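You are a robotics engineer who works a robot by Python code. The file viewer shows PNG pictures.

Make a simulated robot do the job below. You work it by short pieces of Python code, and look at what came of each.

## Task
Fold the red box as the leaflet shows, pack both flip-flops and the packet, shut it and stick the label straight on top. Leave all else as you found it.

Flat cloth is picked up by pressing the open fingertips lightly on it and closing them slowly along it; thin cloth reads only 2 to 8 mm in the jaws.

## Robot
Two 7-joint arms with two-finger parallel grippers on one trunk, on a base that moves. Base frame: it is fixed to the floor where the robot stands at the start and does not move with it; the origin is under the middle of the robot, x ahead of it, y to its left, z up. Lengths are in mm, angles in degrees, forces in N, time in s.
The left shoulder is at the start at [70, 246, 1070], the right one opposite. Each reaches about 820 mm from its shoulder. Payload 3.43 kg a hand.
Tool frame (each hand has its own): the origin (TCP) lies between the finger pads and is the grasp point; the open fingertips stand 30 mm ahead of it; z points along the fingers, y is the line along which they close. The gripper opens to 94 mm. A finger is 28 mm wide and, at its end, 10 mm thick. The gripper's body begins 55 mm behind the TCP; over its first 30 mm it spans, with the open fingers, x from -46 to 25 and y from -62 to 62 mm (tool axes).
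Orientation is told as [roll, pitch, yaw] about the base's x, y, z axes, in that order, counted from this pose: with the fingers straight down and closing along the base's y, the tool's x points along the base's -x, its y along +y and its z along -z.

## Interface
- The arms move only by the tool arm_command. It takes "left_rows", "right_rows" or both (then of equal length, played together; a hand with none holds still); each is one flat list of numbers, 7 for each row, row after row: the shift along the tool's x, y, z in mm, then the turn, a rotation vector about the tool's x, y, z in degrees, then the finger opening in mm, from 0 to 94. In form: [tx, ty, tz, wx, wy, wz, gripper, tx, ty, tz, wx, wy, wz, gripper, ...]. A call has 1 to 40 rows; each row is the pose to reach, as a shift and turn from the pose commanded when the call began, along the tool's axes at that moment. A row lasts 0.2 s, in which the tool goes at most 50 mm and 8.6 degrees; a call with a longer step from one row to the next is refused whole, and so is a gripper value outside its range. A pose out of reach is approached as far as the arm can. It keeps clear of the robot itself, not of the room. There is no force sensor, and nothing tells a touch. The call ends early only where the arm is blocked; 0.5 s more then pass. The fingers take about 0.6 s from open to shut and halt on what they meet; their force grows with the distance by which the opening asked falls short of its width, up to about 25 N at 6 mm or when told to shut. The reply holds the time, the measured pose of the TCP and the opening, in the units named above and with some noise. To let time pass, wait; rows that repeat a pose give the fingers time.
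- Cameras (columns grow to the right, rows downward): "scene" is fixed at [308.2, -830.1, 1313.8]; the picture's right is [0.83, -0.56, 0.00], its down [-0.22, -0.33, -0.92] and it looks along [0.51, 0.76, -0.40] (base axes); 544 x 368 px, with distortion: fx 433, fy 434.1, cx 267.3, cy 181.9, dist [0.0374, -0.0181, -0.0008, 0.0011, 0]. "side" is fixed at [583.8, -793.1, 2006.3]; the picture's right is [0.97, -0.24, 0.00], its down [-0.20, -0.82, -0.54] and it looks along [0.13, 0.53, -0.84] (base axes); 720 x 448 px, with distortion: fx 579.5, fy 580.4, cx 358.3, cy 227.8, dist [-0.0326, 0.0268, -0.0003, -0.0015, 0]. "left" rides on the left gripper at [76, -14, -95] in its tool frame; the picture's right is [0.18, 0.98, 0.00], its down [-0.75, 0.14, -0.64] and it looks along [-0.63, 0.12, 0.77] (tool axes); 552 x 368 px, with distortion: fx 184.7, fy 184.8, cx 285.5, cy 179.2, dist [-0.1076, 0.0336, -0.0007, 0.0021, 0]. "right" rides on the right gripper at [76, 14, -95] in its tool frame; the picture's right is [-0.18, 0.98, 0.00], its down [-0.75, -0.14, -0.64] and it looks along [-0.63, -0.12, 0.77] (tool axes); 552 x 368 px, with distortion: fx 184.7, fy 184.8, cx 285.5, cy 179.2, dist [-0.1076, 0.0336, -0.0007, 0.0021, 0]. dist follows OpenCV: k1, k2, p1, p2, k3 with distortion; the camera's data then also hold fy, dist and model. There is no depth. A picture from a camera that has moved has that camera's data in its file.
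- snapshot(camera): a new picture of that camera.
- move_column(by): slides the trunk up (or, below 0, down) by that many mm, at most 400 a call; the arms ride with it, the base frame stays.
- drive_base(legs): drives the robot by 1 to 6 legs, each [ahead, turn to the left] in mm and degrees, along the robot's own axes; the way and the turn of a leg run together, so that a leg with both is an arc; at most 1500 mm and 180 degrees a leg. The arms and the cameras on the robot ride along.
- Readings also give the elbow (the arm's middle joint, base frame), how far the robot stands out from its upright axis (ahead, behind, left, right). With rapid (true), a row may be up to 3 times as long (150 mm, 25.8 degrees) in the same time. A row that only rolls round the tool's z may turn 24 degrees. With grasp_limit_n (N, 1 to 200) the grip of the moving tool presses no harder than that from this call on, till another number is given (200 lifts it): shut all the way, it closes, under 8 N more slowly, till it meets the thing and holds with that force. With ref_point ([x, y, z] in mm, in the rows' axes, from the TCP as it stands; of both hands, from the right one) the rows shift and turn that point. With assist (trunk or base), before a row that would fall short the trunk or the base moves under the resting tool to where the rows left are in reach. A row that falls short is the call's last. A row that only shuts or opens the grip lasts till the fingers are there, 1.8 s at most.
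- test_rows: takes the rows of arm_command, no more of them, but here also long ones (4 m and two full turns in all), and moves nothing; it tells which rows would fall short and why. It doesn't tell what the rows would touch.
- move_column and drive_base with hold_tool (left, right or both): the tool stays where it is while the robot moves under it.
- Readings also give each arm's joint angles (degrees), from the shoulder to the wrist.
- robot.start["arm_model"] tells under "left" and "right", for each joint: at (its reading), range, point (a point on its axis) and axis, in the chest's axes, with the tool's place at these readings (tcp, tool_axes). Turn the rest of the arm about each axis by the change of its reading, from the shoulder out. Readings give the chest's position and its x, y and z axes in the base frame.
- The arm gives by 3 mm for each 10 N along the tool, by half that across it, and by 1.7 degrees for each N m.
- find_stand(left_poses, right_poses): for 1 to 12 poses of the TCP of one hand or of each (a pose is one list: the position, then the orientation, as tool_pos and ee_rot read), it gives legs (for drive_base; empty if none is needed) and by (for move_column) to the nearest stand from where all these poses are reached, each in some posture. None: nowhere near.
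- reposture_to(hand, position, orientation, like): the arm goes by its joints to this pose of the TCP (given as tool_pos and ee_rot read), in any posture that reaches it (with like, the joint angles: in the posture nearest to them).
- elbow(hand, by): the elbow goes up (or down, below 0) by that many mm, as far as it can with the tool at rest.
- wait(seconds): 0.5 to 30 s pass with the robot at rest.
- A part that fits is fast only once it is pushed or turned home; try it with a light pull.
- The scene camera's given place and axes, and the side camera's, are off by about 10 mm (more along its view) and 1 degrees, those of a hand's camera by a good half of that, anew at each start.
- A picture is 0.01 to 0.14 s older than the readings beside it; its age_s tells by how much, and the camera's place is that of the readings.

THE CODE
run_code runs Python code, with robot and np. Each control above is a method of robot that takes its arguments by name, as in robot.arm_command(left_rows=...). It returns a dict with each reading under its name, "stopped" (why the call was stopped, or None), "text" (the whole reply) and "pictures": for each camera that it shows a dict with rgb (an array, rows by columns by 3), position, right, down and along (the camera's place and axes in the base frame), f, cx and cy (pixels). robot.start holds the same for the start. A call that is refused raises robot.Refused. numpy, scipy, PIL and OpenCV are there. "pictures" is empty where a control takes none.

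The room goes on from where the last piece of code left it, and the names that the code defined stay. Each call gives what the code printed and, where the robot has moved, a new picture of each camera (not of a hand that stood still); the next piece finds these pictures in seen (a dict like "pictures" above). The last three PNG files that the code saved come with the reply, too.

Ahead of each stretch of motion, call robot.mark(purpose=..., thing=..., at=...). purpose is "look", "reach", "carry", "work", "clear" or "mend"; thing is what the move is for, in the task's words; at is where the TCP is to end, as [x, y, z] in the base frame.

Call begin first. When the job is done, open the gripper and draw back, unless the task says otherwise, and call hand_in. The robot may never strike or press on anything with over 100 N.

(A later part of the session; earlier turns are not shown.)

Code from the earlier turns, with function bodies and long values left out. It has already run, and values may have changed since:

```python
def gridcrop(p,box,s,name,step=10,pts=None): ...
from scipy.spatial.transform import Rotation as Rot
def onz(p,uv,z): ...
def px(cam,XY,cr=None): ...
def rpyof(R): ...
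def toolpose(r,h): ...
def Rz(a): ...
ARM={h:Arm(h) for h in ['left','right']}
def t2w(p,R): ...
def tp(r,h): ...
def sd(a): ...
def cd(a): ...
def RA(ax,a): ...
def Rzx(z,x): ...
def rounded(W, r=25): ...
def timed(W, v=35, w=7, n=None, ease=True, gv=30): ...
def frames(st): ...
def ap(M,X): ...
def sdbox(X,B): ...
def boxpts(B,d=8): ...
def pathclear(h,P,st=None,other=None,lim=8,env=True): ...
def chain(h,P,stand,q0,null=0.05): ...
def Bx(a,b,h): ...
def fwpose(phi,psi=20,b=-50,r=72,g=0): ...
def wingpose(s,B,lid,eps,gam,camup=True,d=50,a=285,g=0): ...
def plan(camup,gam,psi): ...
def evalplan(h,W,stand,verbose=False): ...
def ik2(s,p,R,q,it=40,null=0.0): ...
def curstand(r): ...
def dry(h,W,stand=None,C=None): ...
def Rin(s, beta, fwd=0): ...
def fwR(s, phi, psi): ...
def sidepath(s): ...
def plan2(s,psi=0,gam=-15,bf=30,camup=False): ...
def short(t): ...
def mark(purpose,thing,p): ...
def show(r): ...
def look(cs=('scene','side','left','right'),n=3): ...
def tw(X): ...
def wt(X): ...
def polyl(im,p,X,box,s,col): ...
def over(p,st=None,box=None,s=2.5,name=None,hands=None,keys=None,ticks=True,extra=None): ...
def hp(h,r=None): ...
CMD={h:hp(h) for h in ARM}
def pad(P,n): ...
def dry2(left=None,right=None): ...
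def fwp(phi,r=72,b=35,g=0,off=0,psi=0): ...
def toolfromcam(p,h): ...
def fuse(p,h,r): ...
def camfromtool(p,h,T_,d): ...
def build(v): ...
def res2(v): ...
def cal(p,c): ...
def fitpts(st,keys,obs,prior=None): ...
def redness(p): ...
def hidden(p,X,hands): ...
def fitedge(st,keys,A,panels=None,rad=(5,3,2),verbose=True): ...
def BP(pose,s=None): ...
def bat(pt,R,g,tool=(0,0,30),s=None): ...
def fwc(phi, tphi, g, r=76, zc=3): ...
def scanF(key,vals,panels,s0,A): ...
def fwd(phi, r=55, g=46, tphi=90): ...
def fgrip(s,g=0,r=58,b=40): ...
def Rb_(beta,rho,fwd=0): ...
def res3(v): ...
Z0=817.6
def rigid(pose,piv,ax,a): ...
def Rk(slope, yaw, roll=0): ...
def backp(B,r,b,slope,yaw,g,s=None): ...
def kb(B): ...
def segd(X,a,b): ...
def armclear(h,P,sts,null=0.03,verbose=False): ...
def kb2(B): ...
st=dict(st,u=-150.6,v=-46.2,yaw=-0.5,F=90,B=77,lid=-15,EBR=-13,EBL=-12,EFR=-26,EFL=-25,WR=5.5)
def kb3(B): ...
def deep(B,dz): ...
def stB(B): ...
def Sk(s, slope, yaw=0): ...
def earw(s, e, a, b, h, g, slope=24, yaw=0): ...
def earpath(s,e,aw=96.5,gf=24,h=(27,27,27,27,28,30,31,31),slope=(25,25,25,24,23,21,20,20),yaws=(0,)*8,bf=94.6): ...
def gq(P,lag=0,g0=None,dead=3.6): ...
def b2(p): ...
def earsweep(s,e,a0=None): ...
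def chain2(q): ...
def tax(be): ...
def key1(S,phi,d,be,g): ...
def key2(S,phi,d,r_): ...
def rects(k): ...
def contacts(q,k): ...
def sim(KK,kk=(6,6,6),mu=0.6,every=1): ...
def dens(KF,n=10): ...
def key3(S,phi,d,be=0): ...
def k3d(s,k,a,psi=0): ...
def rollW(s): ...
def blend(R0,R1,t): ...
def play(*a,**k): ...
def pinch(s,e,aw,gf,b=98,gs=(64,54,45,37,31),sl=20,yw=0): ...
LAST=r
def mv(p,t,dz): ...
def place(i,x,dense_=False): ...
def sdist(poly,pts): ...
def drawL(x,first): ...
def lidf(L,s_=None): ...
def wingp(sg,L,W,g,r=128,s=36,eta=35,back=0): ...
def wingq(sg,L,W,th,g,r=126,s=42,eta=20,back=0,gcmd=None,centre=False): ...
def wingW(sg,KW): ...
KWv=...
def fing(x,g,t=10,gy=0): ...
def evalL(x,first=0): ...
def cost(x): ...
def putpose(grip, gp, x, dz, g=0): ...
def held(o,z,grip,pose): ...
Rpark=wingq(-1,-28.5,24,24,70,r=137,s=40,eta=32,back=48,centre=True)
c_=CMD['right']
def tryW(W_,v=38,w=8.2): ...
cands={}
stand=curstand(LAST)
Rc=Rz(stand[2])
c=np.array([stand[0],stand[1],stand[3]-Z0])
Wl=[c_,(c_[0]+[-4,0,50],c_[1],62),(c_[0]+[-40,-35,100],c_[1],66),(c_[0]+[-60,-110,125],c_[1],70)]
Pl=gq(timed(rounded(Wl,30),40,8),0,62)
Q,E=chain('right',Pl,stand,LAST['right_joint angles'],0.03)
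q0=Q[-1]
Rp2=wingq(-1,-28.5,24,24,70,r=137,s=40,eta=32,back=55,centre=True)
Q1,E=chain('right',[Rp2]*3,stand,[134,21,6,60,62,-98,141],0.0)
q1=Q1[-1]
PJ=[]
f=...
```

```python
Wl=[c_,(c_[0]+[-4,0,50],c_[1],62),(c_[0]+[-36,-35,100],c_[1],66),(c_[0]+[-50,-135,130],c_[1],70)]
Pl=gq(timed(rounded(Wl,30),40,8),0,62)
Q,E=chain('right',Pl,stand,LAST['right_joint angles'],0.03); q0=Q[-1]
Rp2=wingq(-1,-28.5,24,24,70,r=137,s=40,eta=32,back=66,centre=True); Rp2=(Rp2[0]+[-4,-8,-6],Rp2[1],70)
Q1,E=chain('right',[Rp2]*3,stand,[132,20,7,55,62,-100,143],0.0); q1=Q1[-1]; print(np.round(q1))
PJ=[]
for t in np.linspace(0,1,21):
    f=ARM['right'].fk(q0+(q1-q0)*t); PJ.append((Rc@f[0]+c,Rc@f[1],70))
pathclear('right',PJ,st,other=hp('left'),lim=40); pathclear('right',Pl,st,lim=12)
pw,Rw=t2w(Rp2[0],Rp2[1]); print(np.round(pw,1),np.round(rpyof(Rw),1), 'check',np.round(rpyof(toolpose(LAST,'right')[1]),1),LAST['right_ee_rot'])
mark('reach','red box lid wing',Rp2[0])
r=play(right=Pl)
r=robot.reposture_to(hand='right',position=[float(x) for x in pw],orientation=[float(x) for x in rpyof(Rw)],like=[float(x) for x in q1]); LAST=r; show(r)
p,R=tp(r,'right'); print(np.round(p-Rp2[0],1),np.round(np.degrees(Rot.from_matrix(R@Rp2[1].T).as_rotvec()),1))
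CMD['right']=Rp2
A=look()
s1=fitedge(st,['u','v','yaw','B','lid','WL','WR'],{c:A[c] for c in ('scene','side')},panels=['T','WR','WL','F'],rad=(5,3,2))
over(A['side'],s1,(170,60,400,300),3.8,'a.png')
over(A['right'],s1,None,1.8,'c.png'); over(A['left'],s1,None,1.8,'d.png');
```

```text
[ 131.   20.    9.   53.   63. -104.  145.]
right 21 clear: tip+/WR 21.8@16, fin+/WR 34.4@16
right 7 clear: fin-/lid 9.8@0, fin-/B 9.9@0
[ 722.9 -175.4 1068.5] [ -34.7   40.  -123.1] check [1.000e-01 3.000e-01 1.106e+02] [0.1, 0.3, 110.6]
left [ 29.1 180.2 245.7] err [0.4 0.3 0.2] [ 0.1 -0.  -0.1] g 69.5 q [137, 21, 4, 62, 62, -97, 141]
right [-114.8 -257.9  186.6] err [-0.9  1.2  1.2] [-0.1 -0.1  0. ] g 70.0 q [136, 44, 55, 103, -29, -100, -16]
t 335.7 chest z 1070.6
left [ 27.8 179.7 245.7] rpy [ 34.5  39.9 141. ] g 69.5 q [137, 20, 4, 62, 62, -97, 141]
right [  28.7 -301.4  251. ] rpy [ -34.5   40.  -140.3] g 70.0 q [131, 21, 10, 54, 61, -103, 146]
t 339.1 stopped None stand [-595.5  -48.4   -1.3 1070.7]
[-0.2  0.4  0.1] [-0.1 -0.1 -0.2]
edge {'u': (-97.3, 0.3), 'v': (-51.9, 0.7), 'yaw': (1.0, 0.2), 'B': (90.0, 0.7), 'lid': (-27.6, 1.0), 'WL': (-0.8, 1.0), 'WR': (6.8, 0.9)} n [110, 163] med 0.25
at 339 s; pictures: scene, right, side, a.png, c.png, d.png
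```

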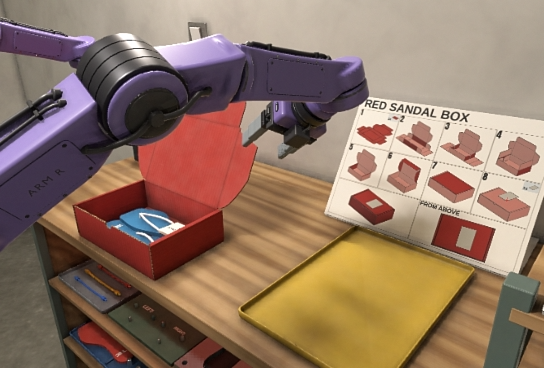

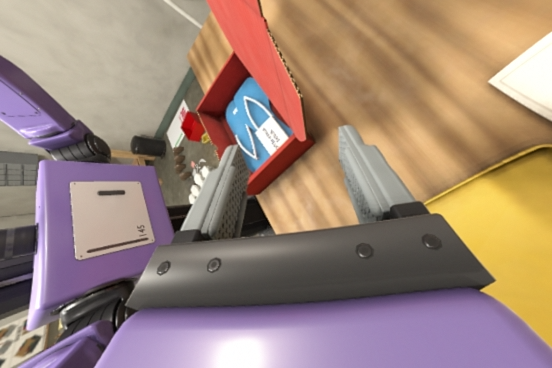

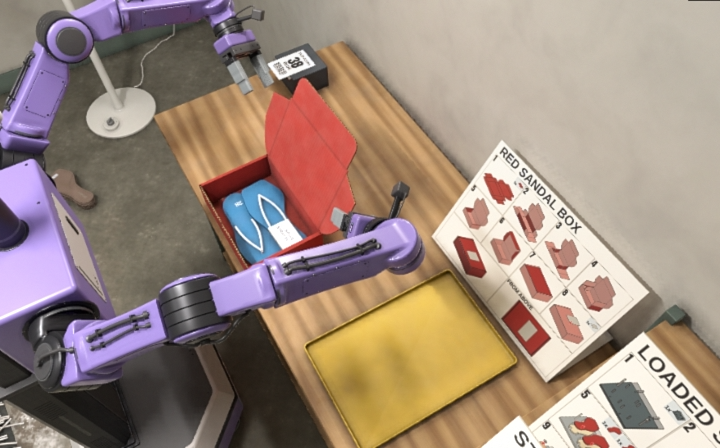

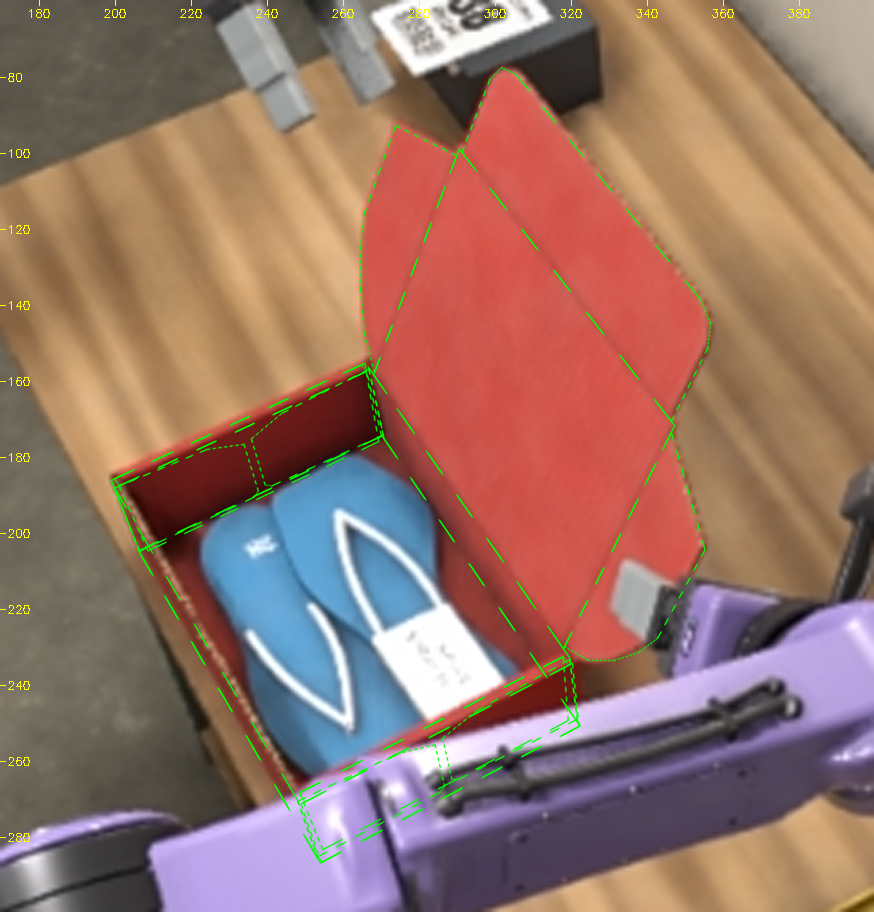

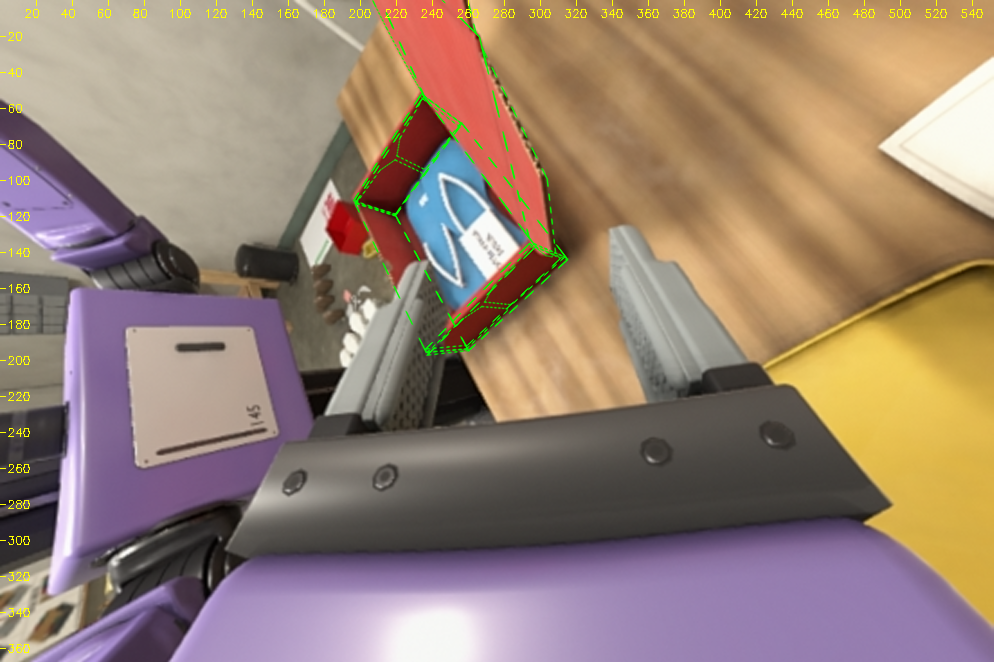

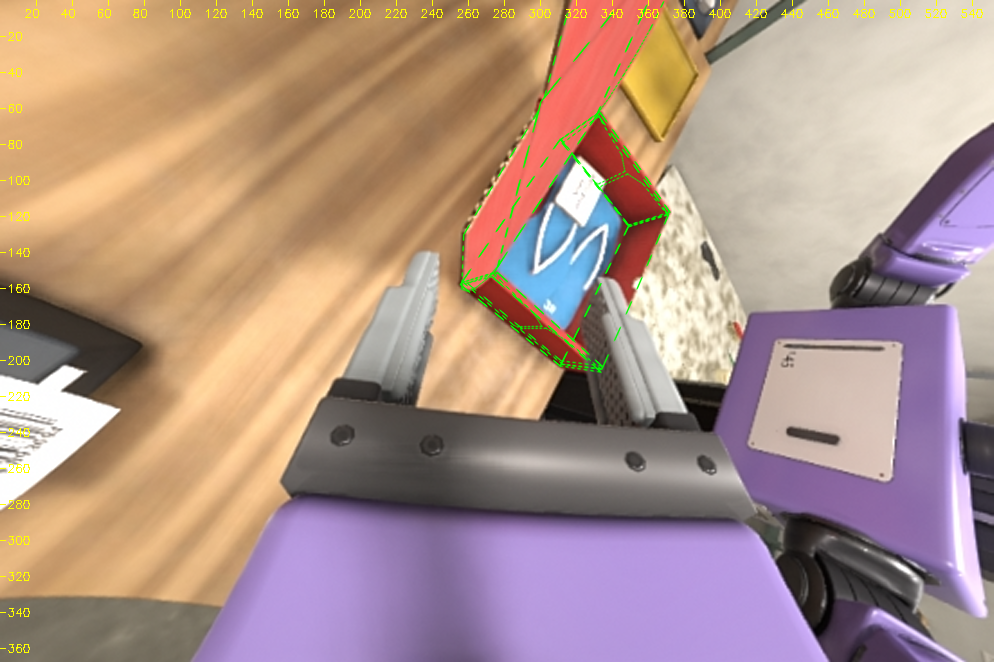

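```python
st.update(u=-97.5,v=-51.4,yaw=0.8,B=90.5,lid=-28.6)
for XY,h_ in (((372,637),28),((441,605),22)):
    print(np.round(b2(wt(onz(A['side'],px(0,XY,(170,60,3.8))[None],Z0+h_))[0]),1))
gridcrop(A['left'],(280,60,370,150),9,'a.png')
PW={}
for h,sg in (('left',1),('right',-1)):
    g0=wingq(sg,-28.2,24,24,62,r=137,s=40,eta=32,centre=True); mid=wingq(sg,-28.2,24,24,70,r=137,s=40,eta=32,back=30,centre=True)
    PW[h]=[timed(rounded([CMD[h],mid,g0],10),20,6,n=5),wingW(sg,KWv)]
    print(h,np.round(g0[0]-PW[h][1][0][0],1)); pathclear(h,PW[h][0],st,lim=14)
# common timing for both hands: interpolate the key values
KA=np.array(KWv); tt=np.array([0,3,6,8,11,14,17,21.])
def wingrows(sg,t0,t1):
    out=[]
    for t in np.arange(t0,t1+0.01):
        L,W,th,g,eta=[float(np.interp(t,tt,KA[:,i])) for i in range(5)]
        out.append(wingq(sg,L,W,th,g,r=137,s=float(np.interp(t,[6,8],[40,43])),eta=eta,gcmd=0 if g<7 else None))
    return out
print(dry2(PW['left'][0]+wingrows(1,0,21),PW['right'][0]+wingrows(-1,0,21)))
```

```text
[  5.6 -25.4  28. ]
[ 55.4 -23.   22. ]
left [-0.7 -0.   0.2]
left 5 clear: tip-/WL 2.5@4, fin-/WL 3.9@4
right [-0.7 -0.   0.2]
right 5 clear: tip+/WR 9.6@4, fin+/WR 9.6@4
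every row is in reach
at 339 s; pictures: scene, side, a.png
```

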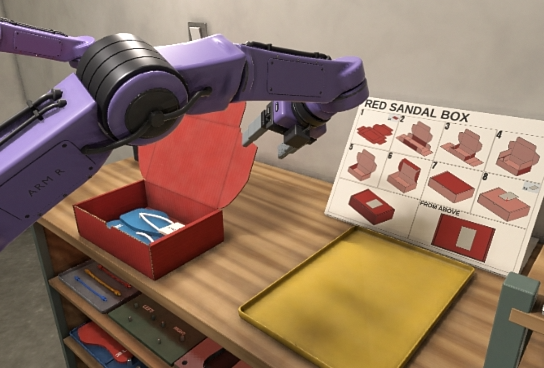

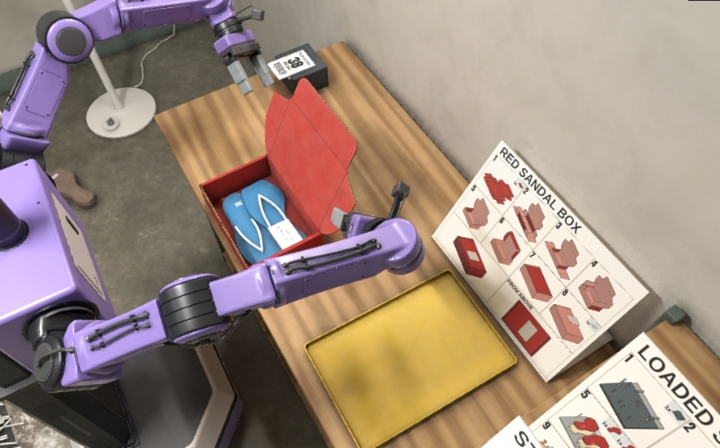

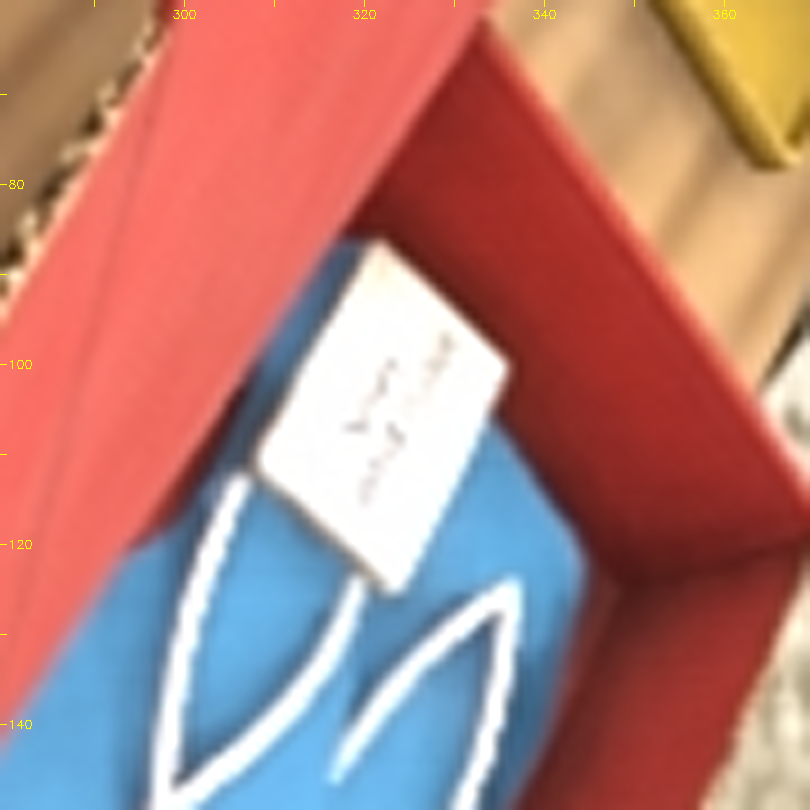

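```python
PA={}
for h,sg in (('left',1),('right',-1)):
    ap_=[(p[0],p[1],72) for p in PW[h][0]]; w0=wingrows(sg,0,0)[0]
    PA[h]=ap_+[(w0[0],w0[1],g) for g in (72,52,32,14,0)]
mark('reach','red box lid wing',PA['right'][-1][0])
r=play(left=PA['left'],right=PA['right'])
A=look()
s1=dict(st,WL=24,WR=24)
over(A['side'],s1,(170,60,400,300),3.8,'a.png')
over(A['right'],s1,None,1.8,'c.png');
```

```text
left [ 31.9 142.7 215.5] err [ 0.5 -0.8  0.2] [-0.3  0.1 -0.5] g 6.3 q [135, 18, 6, 67, 62, -89, 135]
right [  37.2 -242.5  216.1] err [0.4 0.1 0.8] [ 0.2 -0.1  0.3] g 7.1 q [129, 16, 12, 58, 60, -93, 140]
t 346.4 chest z 1070.7
at 346 s; pictures: scene, right, left, side, a.png, c.png
```

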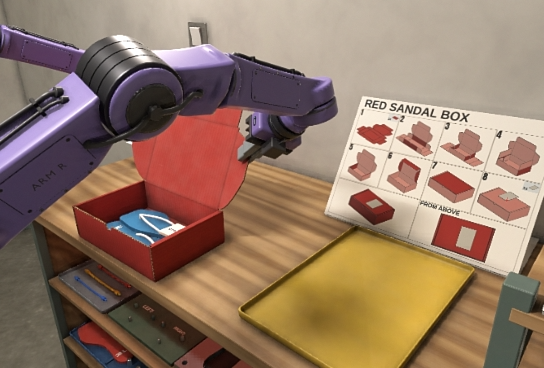

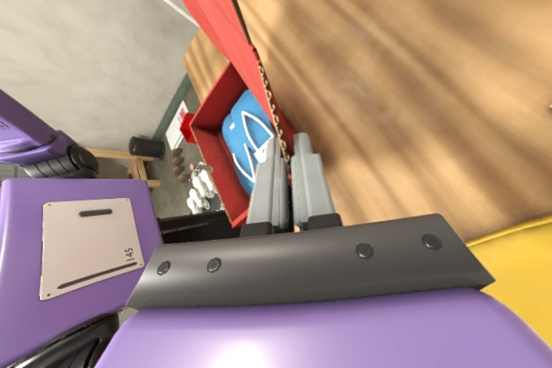

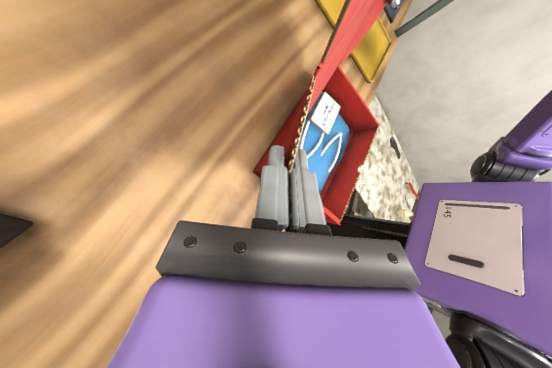

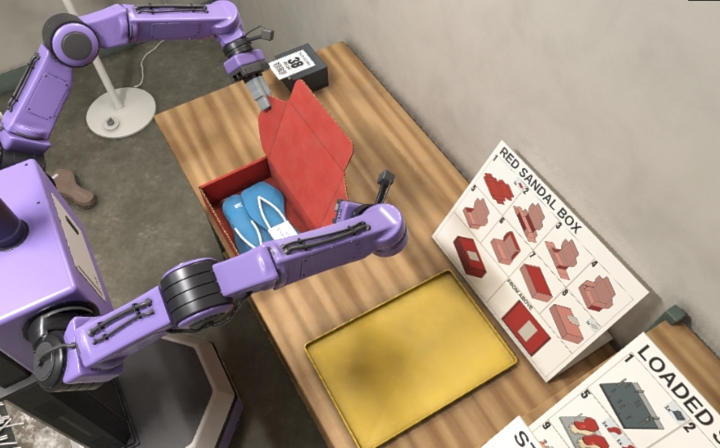

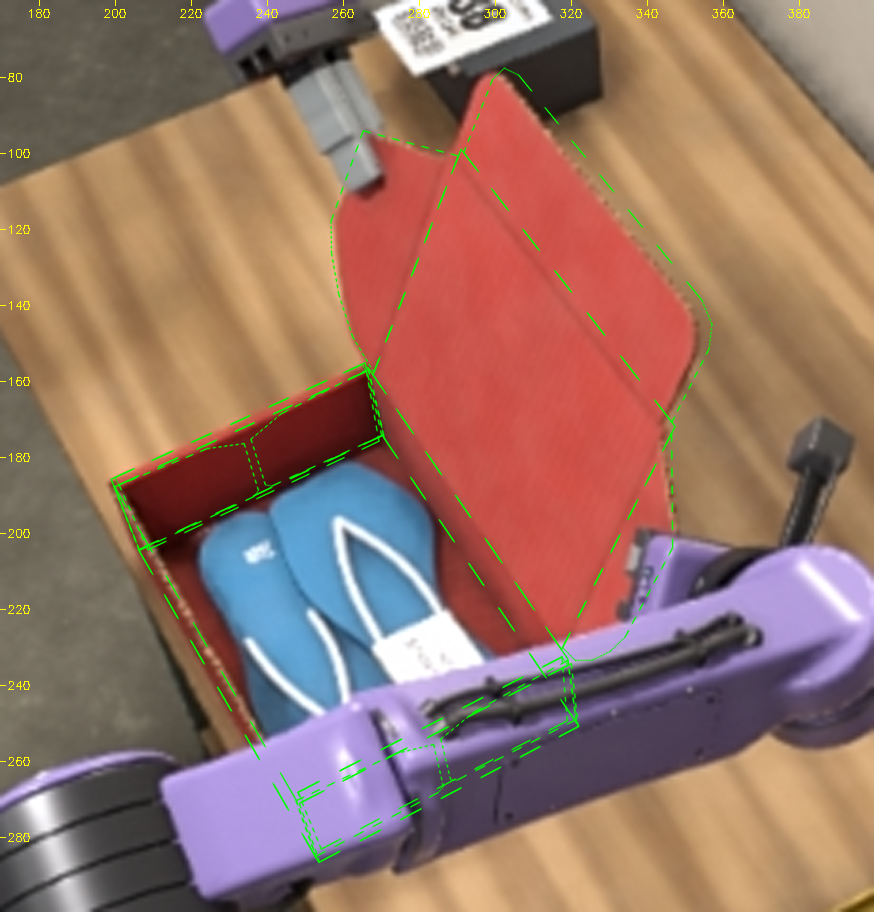

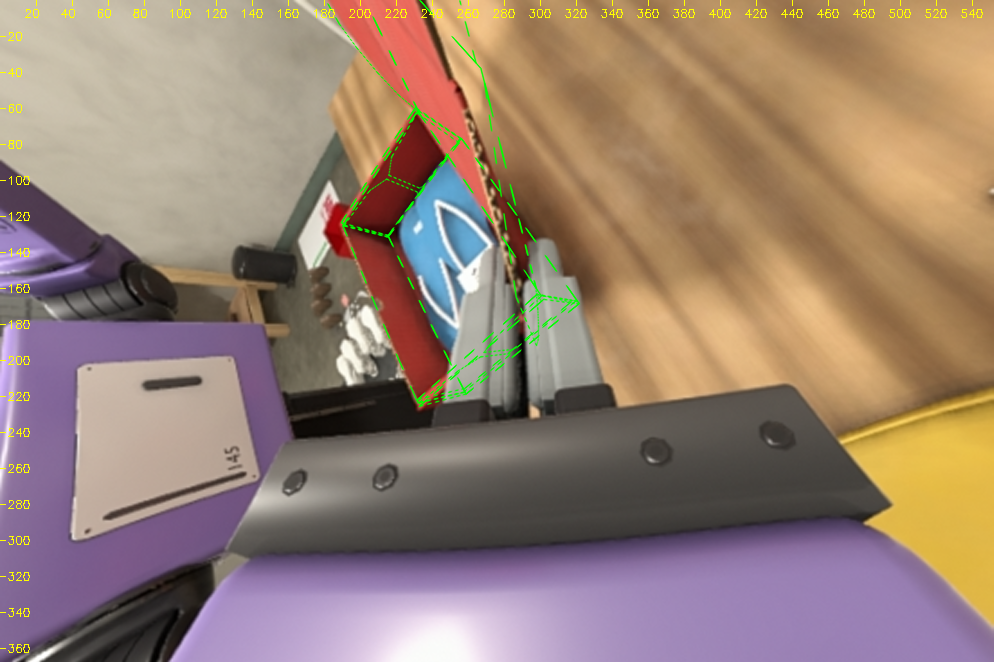

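```python
s1=fitedge(dict(st,WL=22,WR=22,v=-54,lid=-26.5),['u','v','yaw','lid','WL','WR','T'],{c:A[c] for c in ('scene','side')},panels=['T','WR','WL','F'],rad=(6,5,3,2))
over(A['scene'],s1,(50,70,290,300),3.8,'b.png'); over(A['left'],s1,None,1.8,'d.png')
M=frames(s1)
for h,k in (('left','WL'),('right','WR')):
    p,R,g=hp(h); Mi=np.linalg.inv(M[k]); print(h,np.round(ap(Mi,p+R@[14,0,30]),1),np.round(ap(Mi,p+R@[0,0,0]),1))
```

```text
edge {'u': (-99.7, 0.3), 'v': (-56.5, 1.0), 'yaw': (1.2, 0.2), 'lid': (-25.2, 0.3), 'WL': (12.1, 1.1), 'WR': (15.7, 1.0), 'T': (-3.0, 1.2)} n [95, 136] med 0.25
left [306.8 166.1  -4.4] [311.8 198.3   1.5]
right [ 306.4 -159.3   -2.6] [ 311.2 -191.7    1.8]
at 346 s; pictures: b.png, d.png
```

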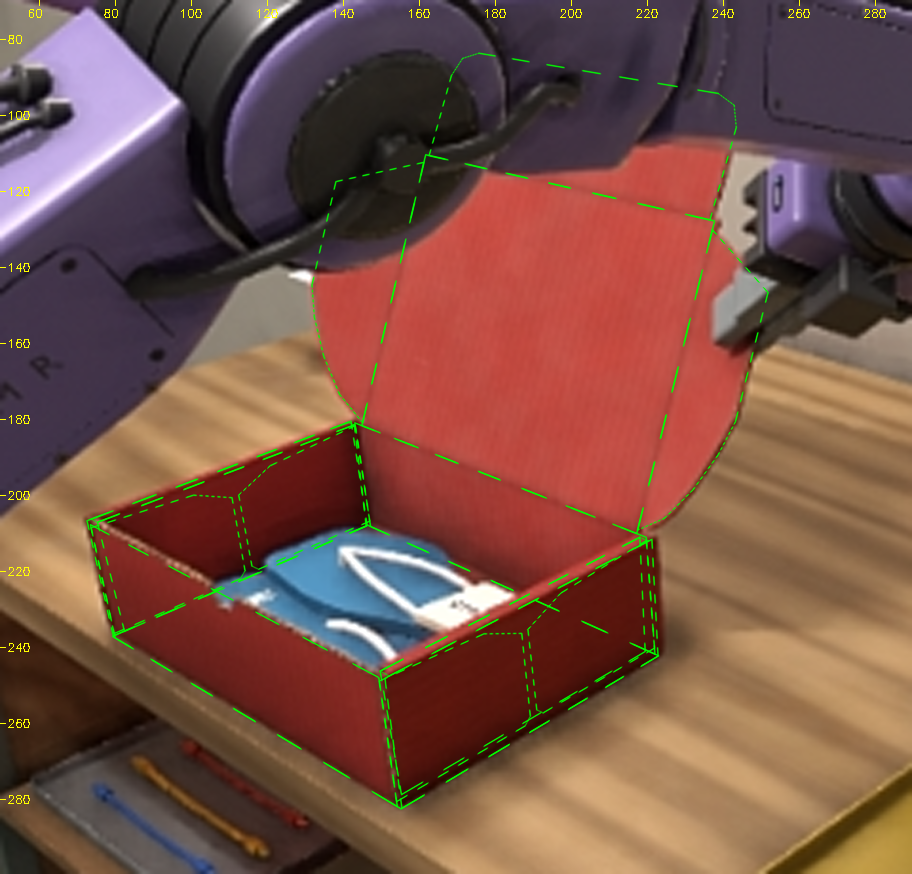

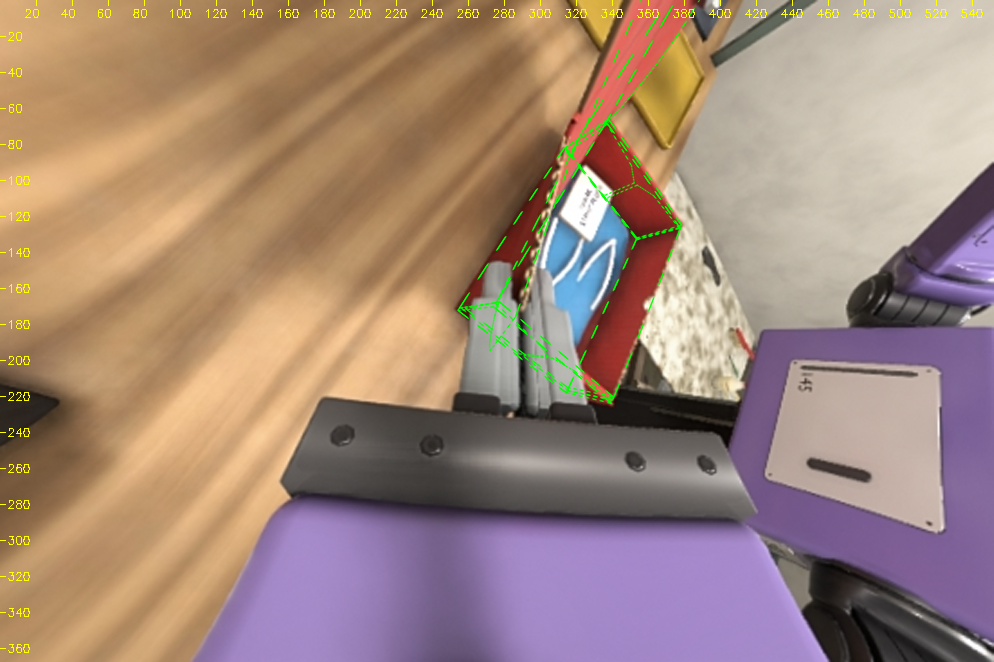

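```python
def lagg(P,g0): G=[g0]+[p[2] for p in P]; return [(p[0],p[1],g) for p,g in zip(list(P)+[P[-1]],G)]
PL_=gq(lagg(wingrows(1,1,14),0),0,0); PR_=gq(lagg(wingrows(-1,1,14),0),0,0); print([round(p[2]) for p in PL_]); print(dry2(PL_,PR_))
mark('work','red box lid wings',PR_[-1][0])
r=play(left=PL_,right=PR_)
A=look()
s1=fitedge(dict(st,WL=90,WR=90,lid=10),['u','v','yaw','lid','WL','WR','T'],{c:A[c] for c in ('scene','side')},panels=['T','WR','WL','F'],rad=(8,6,5,3,2))
over(A['side'],s1,(170,60,400,300),3.8,'a.png')
over(A['right'],s1,None,1.8,'c.png'); over(A['left'],s1,None,1.8,'d.png');
```

```text
[0, 0, 0, 0, 0, 0, 0, 15, 23, 27, 31, 35, 40, 40, 40]
every row is in reach
left [-109.1  101.6  197.9] err [-1.6  0.5 -0.9] [-0.1 -0.1  0. ] g 40.1 q [166, 40, 2, 125, 65, -38, 53]
right [-101.3 -203.4  198.9] err [1.9 0.7 0.1] [ 0.2 -0.  -0.2] g 40.1 q [160, 42, 9, 120, 57, -38, 60]
t 349.9 chest z 1070.3
edge {'u': (-130.4, 0.3), 'v': (-55.6, 1.7), 'yaw': (1.7, 0.2), 'lid': (17.9, 0.4), 'WL': (21.2, 1.1), 'WR': (90.0, 16.0), 'T': (-6.5, 1.5)} n [66, 91] med 0.19
at 350 s; pictures: scene, right, left, side, a.png, c.png, d.png
```

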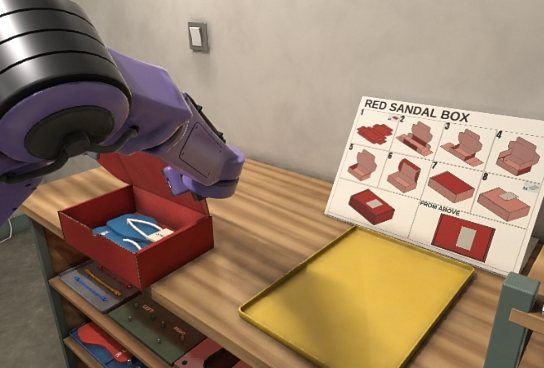

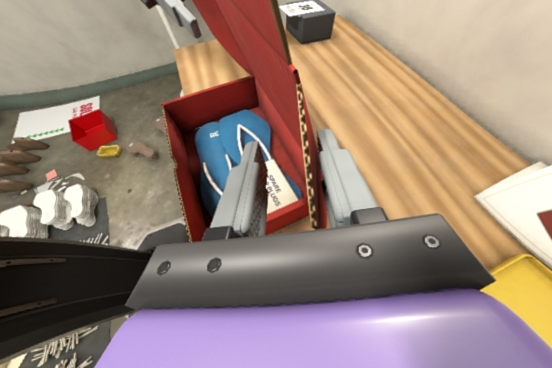

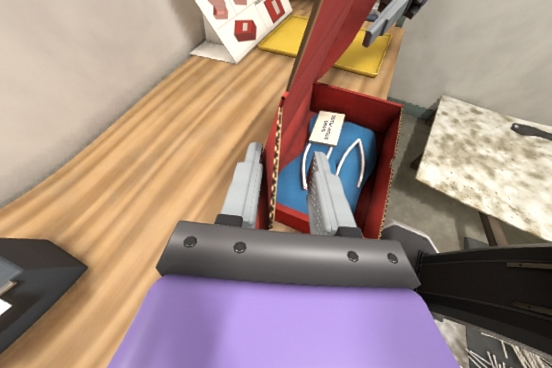

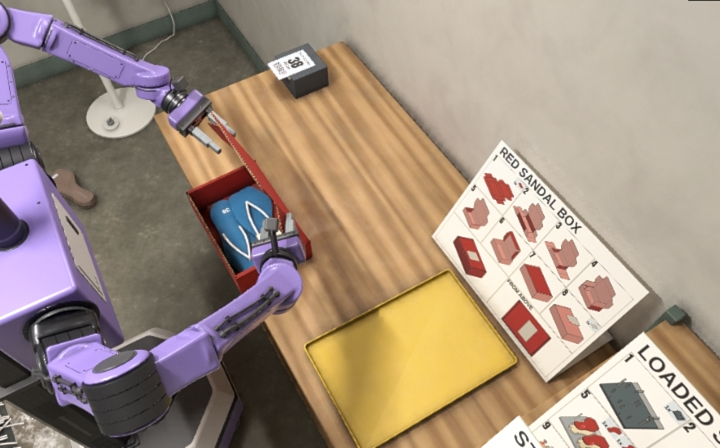

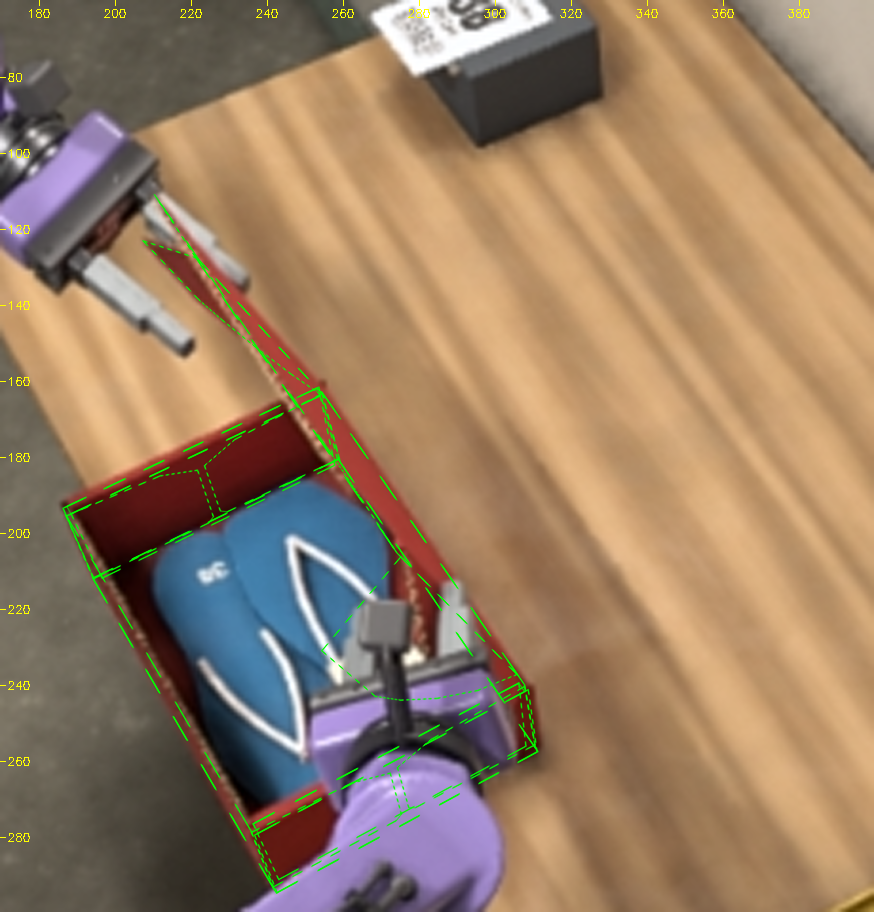

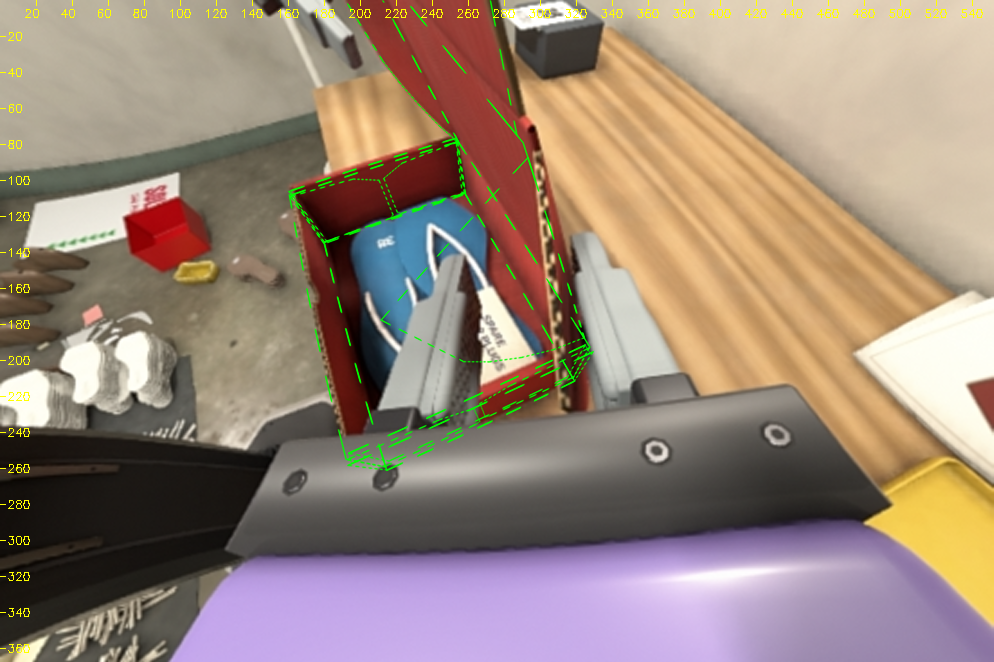

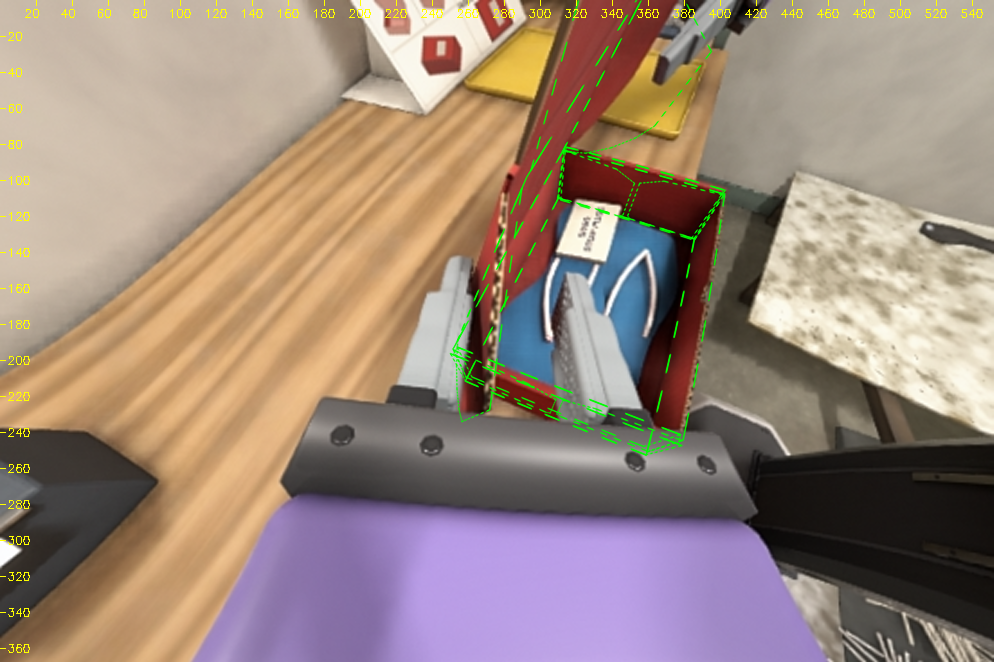

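```python
s1=dict(st,u=-130.4,v=-54,yaw=1.7,lid=18,WL=21,WR=23,T=-2)
s1=fitedge(s1,['u','v','yaw','lid','WL','WR','T'],A,panels=['T','WR','WL','F'],rad=(6,5,3,2))
over(A['scene'],s1,(30,120,250,310),4,'a.png')
over(A['right'],s1,(140,0,400,270),3,'c.png'); over(A['left'],s1,(200,0,460,270),3,'d.png')
M=frames(s1)
for h,k in (('left','WL'),('right','WR')):
    p,R,g=hp(h); Mi=np.linalg.inv(M[k]); print(h,[np.round(ap(Mi,p+R@np.array(x)),1).tolist() for x in ([0,20,30],[0,-20,30],[0,20,-20],[0,-20,-20])])
```

```text
edge {'u': (-126.7, 0.2), 'v': (-52.6, 0.7), 'yaw': (1.5, 0.1), 'lid': (18.5, 0.1), 'WL': (24.0, 0.4), 'WR': (25.6, 0.5), 'T': (-5.8, 0.5)} n [73, 86, 83, 77] med 0.49
left [[291.7, 137.4, 36.0], [286.5, 134.3, -3.5], [316.1, 180.5, 29.4], [310.8, 177.4, -10.2]]
right [[287.3, -132.7, -3.7], [292.5, -135.8, 35.9], [312.0, -175.7, -10.3], [317.2, -178.8, 29.2]]
at 350 s; pictures: a.png, c.png, d.png
```

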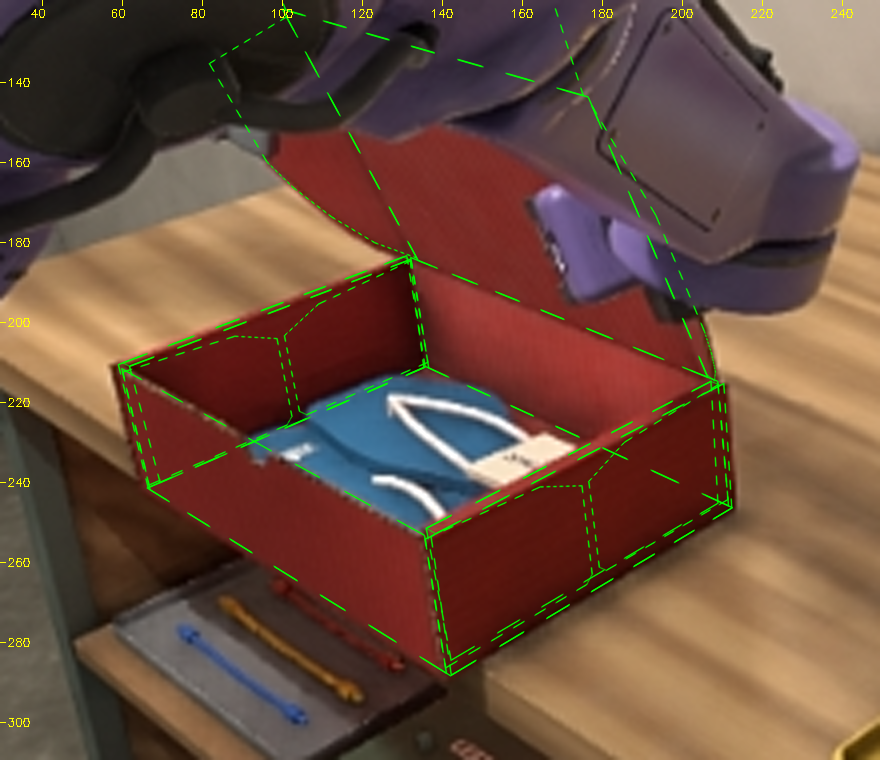

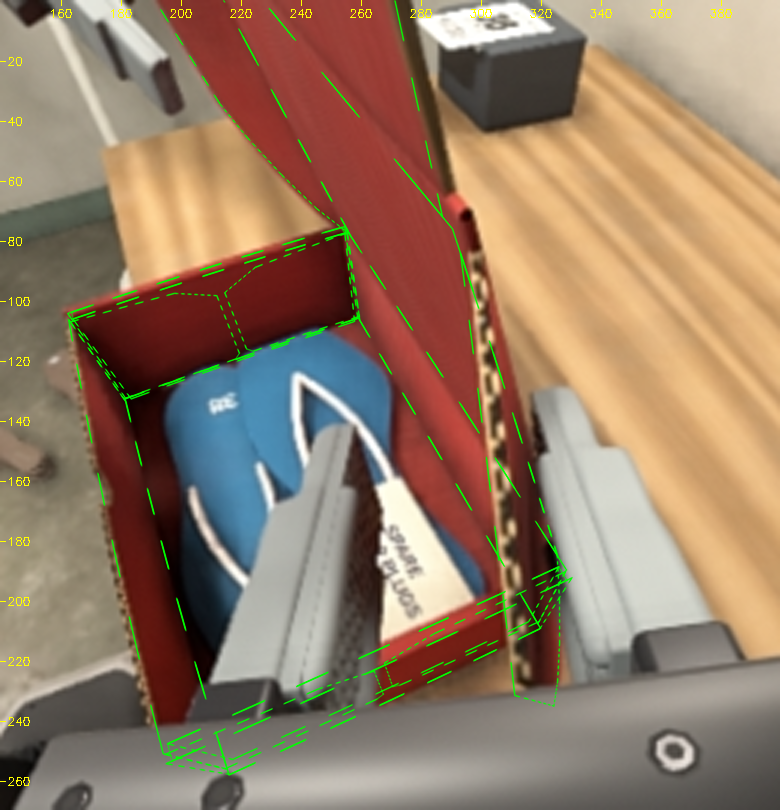

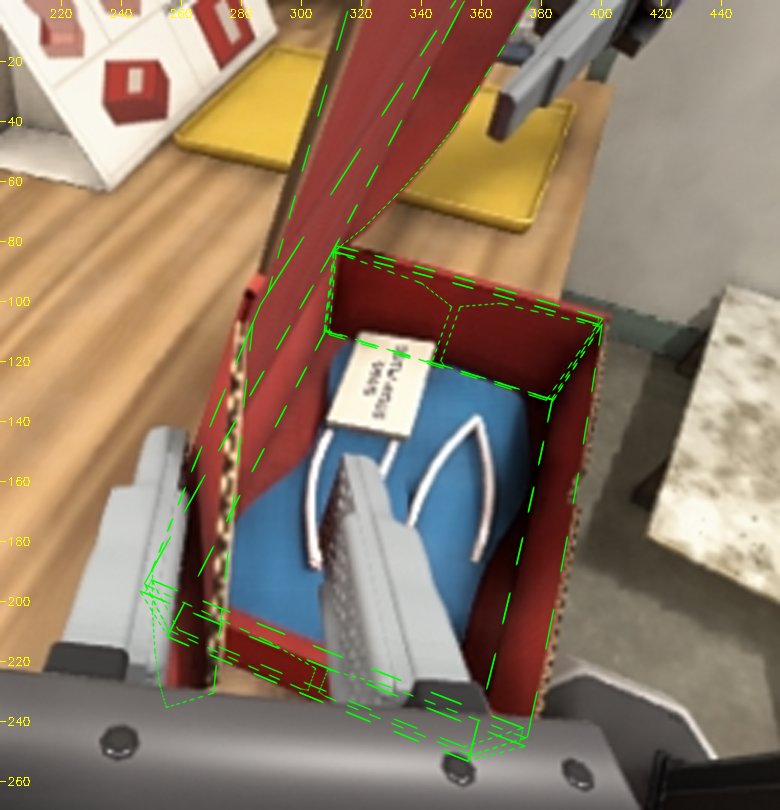

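```python
st.update(u=-128.8,v=-53,yaw=1.5,lid=17.5,WL=24,WR=25,T=-2)
def wingg(sg,L,W,g,uc,r=127,s=42,eta=68,off=0):
    s_=dict(st,u=uc); H_,er,n=lidf(L,s_); bv=np.array([0,sg,0.]); sh=bv*cd(W)+n*sd(W); yin=-bv*sd(W)+n*cd(W)
    z=-(sh*cd(eta)+er*sd(eta)); x=er*cd(eta)-sh*sd(eta)
    return bat(H_+er*r+bv*126.5+sh*s+yin*off,Rzx(z,x),g,s=s_)
for eta,uf,Lf in ((68,-45,46),(74,-45,46),(74,-25,48),(60,-25,44)):
  KG=[(17,25,-128.8),(15,50,-115),(14,75,-98),(17,92,-82),(28,96,uf-20),(Lf,96,uf)]
  PP={}
  for h,sg in (('left',1),('right',-1)):
    W_=[CMD[h],wingg(sg,17,25,40,-128.8,r=124,s=30,eta=48,off=16),wingg(sg,17,25,40,-128.8,eta=eta,off=16)]
    P0=timed(W_,25,7,n=8); P1=[wingg(sg,*[float(np.interp(t,range(6),[k[i] for k in KG])) for i in (0,1)],0,float(np.interp(t,range(6),[k[2] for k in KG])),eta=eta) for t in np.arange(0,5.01,0.25)]
    PP[h]=P0+P1; Q,E=chain(h,PP[h],curstand(LAST),LAST[h+'_joint angles'],0.03)
    print(eta,uf,h,'err',round(E.max(),1),'min',np.round(Q.min(0)).astype(int),'max',np.round(Q.max(0)).astype(int),'end',np.round(Q[-1]).astype(int),'step',np.abs(np.diff(Q,axis=0)).max().round())
  print(dry2(PP['left'],PP['right'])[:260])
  for L,W,uc in KG[::5]+KG[3:4]: print((L,W),end=' '); pathclear('left',[wingg(1,L,W,6.8,uc,eta=eta)],dict(st,u=uc,lid=L+0.5,WL=W,WR=W),lim=14)
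```

```text
68 -45 left err 62.3 min [156 -21 -17 111  23 -79  53] max [168  37  31 139 117  70 170] end [156   4  31 139  23  70 137] step 62.0
68 -45 right err 42.4 min [155 -12   6 115 -32 -42  61] max [168  47  29 137  56  65 170] end [155   5  29 137  17  65 139] step 43.0
left hand would fall short: row 10, 11, 12, 13, 14, 15, 16, 17, 18, 19, 20, 21, 22, 23, 24, 25, 26, 27, 28, 29 (row 10: joint 1, 7 at its end (1 is at the shoulder); short by 2.0 mm and 3.0 degrees; another posture of the arm reaches the last pose; with assist
(17, 25) left 1 clear: fin+/WL -0.2@0, tip+/WL -0.1@0, tip-/WL 4.4@0, fin-/WL 4.8@0
(46, 96) left 1 clear: tip-/WL 2.1@0, fin-/WL 2.1@0, tip+/WL 2.6@0, fin+/WL 2.7@0
(17, 92) left 1 clear: tip-/WL 2.3@0, fin-/WL 2.3@0, tip+/WL 2.5@0, fin+/WL 2.5@0
74 -45 left err 57.3 min [160 -21   2 108 -54 -50  58] max [168  64  30 137  57  57 170] end [160   4  30 137  33  57 137] step 75.0
74 -45 right err 47.0 min [159 -21   4 108 -27 -46  61] max [168  45  28 136  55  54 170] end [159   5  28 136  26  54 138] step 46.0
left hand would fall short: row 8, 10, 11, 12, 13, 14, 15, 16, 17, 18, 19, 20, 21, 22, 23, 24, 25, 26, 27, 28, 29 (row 8: joint 1, 7 at its end (1 is at the shoulder); short by 3.0 mm and 3.0 degrees; another posture of the arm reaches the last pose; with assi
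(17, 25) left 1 clear: fin+/WL -0.2@0, tip+/WL -0.1@0, tip-/WL 4.4@0, fin-/WL 4.8@0
(46, 96) left 1 clear: tip-/WL 2.1@0, fin-/WL 2.1@0, tip+/WL 2.6@0, fin+/WL 2.7@0
(17, 92) left 1 clear: tip-/WL 2.3@0, fin-/WL 2.3@0, tip+/WL 2.5@0, fin+/WL 2.5@0
74 -25 left err 48.3 min [159 -21   2 108 -54 -50  58] max [168  64  27 135  57  57 170] end [159  -1  27 135  29  57 143] step 75.0
74 -25 right err 37.1 min [157 -21   4 108 -27 -46  61] max [168  45  26 133  55  53 170] end [157   1  26 133  22  53 144] step 46.0
left hand would fall short: row 8, 10, 11, 12, 13, 14, 15, 16, 17, 18, 19, 20, 21, 22, 23, 24, 25, 26, 27, 28, 29 (row 8: joint 1, 7 at its end (1 is at the shoulder); short by 3.0 mm and 3.0 degrees; another posture of the arm reaches the last pose; with assi
(17, 25) left 1 clear: fin+/WL -0.2@0, tip+/WL -0.1@0, tip-/WL 4.4@0, fin-/WL 4.8@0
(48, 96) left 1 clear: tip-/WL 2.1@0, fin-/WL 2.1@0, tip+/WL 2.6@0, fin+/WL 2.7@0
(17, 92) left 1 clear: tip-/WL 2.3@0, fin-/WL 2.3@0, tip+/WL 2.5@0, fin+/WL 2.5@0
60 -25 left err 54.5 min [152 -11   1 123 -55 -43  54] max [168  64  30 135  65  77 170] end [152   1  29 135  16  77 139] step 58.0
60 -25 right err 41.9 min [150 -10   5 121 -41 -37  61] max [168  47  29 134  56  74 170] end [150   3  28 134  10  74 138] step 46.0
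left hand would fall short: row 10, 11, 12, 13, 14, 15, 16, 17, 18, 19, 20, 21, 22, 23, 24, 25, 26, 27, 28, 29 (row 10: joint 1, 7 at its end (1 is at the shoulder); short by 2.0 mm and 3.0 degrees; another posture of the arm reaches the last pose; with assist
(17, 25) left 1 clear: tip+/WL -0.1@0, fin+/WL -0.1@0, tip-/WL 4.4@0, fin-/WL 4.7@0
(44, 96) left 1 clear: tip-/WL 2.1@0, fin-/WL 2.1@0, tip+/WL 2.6@0, fin+/WL 2.7@0
(17, 92) left 1 clear: tip-/WL 2.3@0, fin-/WL 2.3@0, tip+/WL 2.5@0, fin+/WL 2.5@0
at 350 s; pictures: scene, side
```

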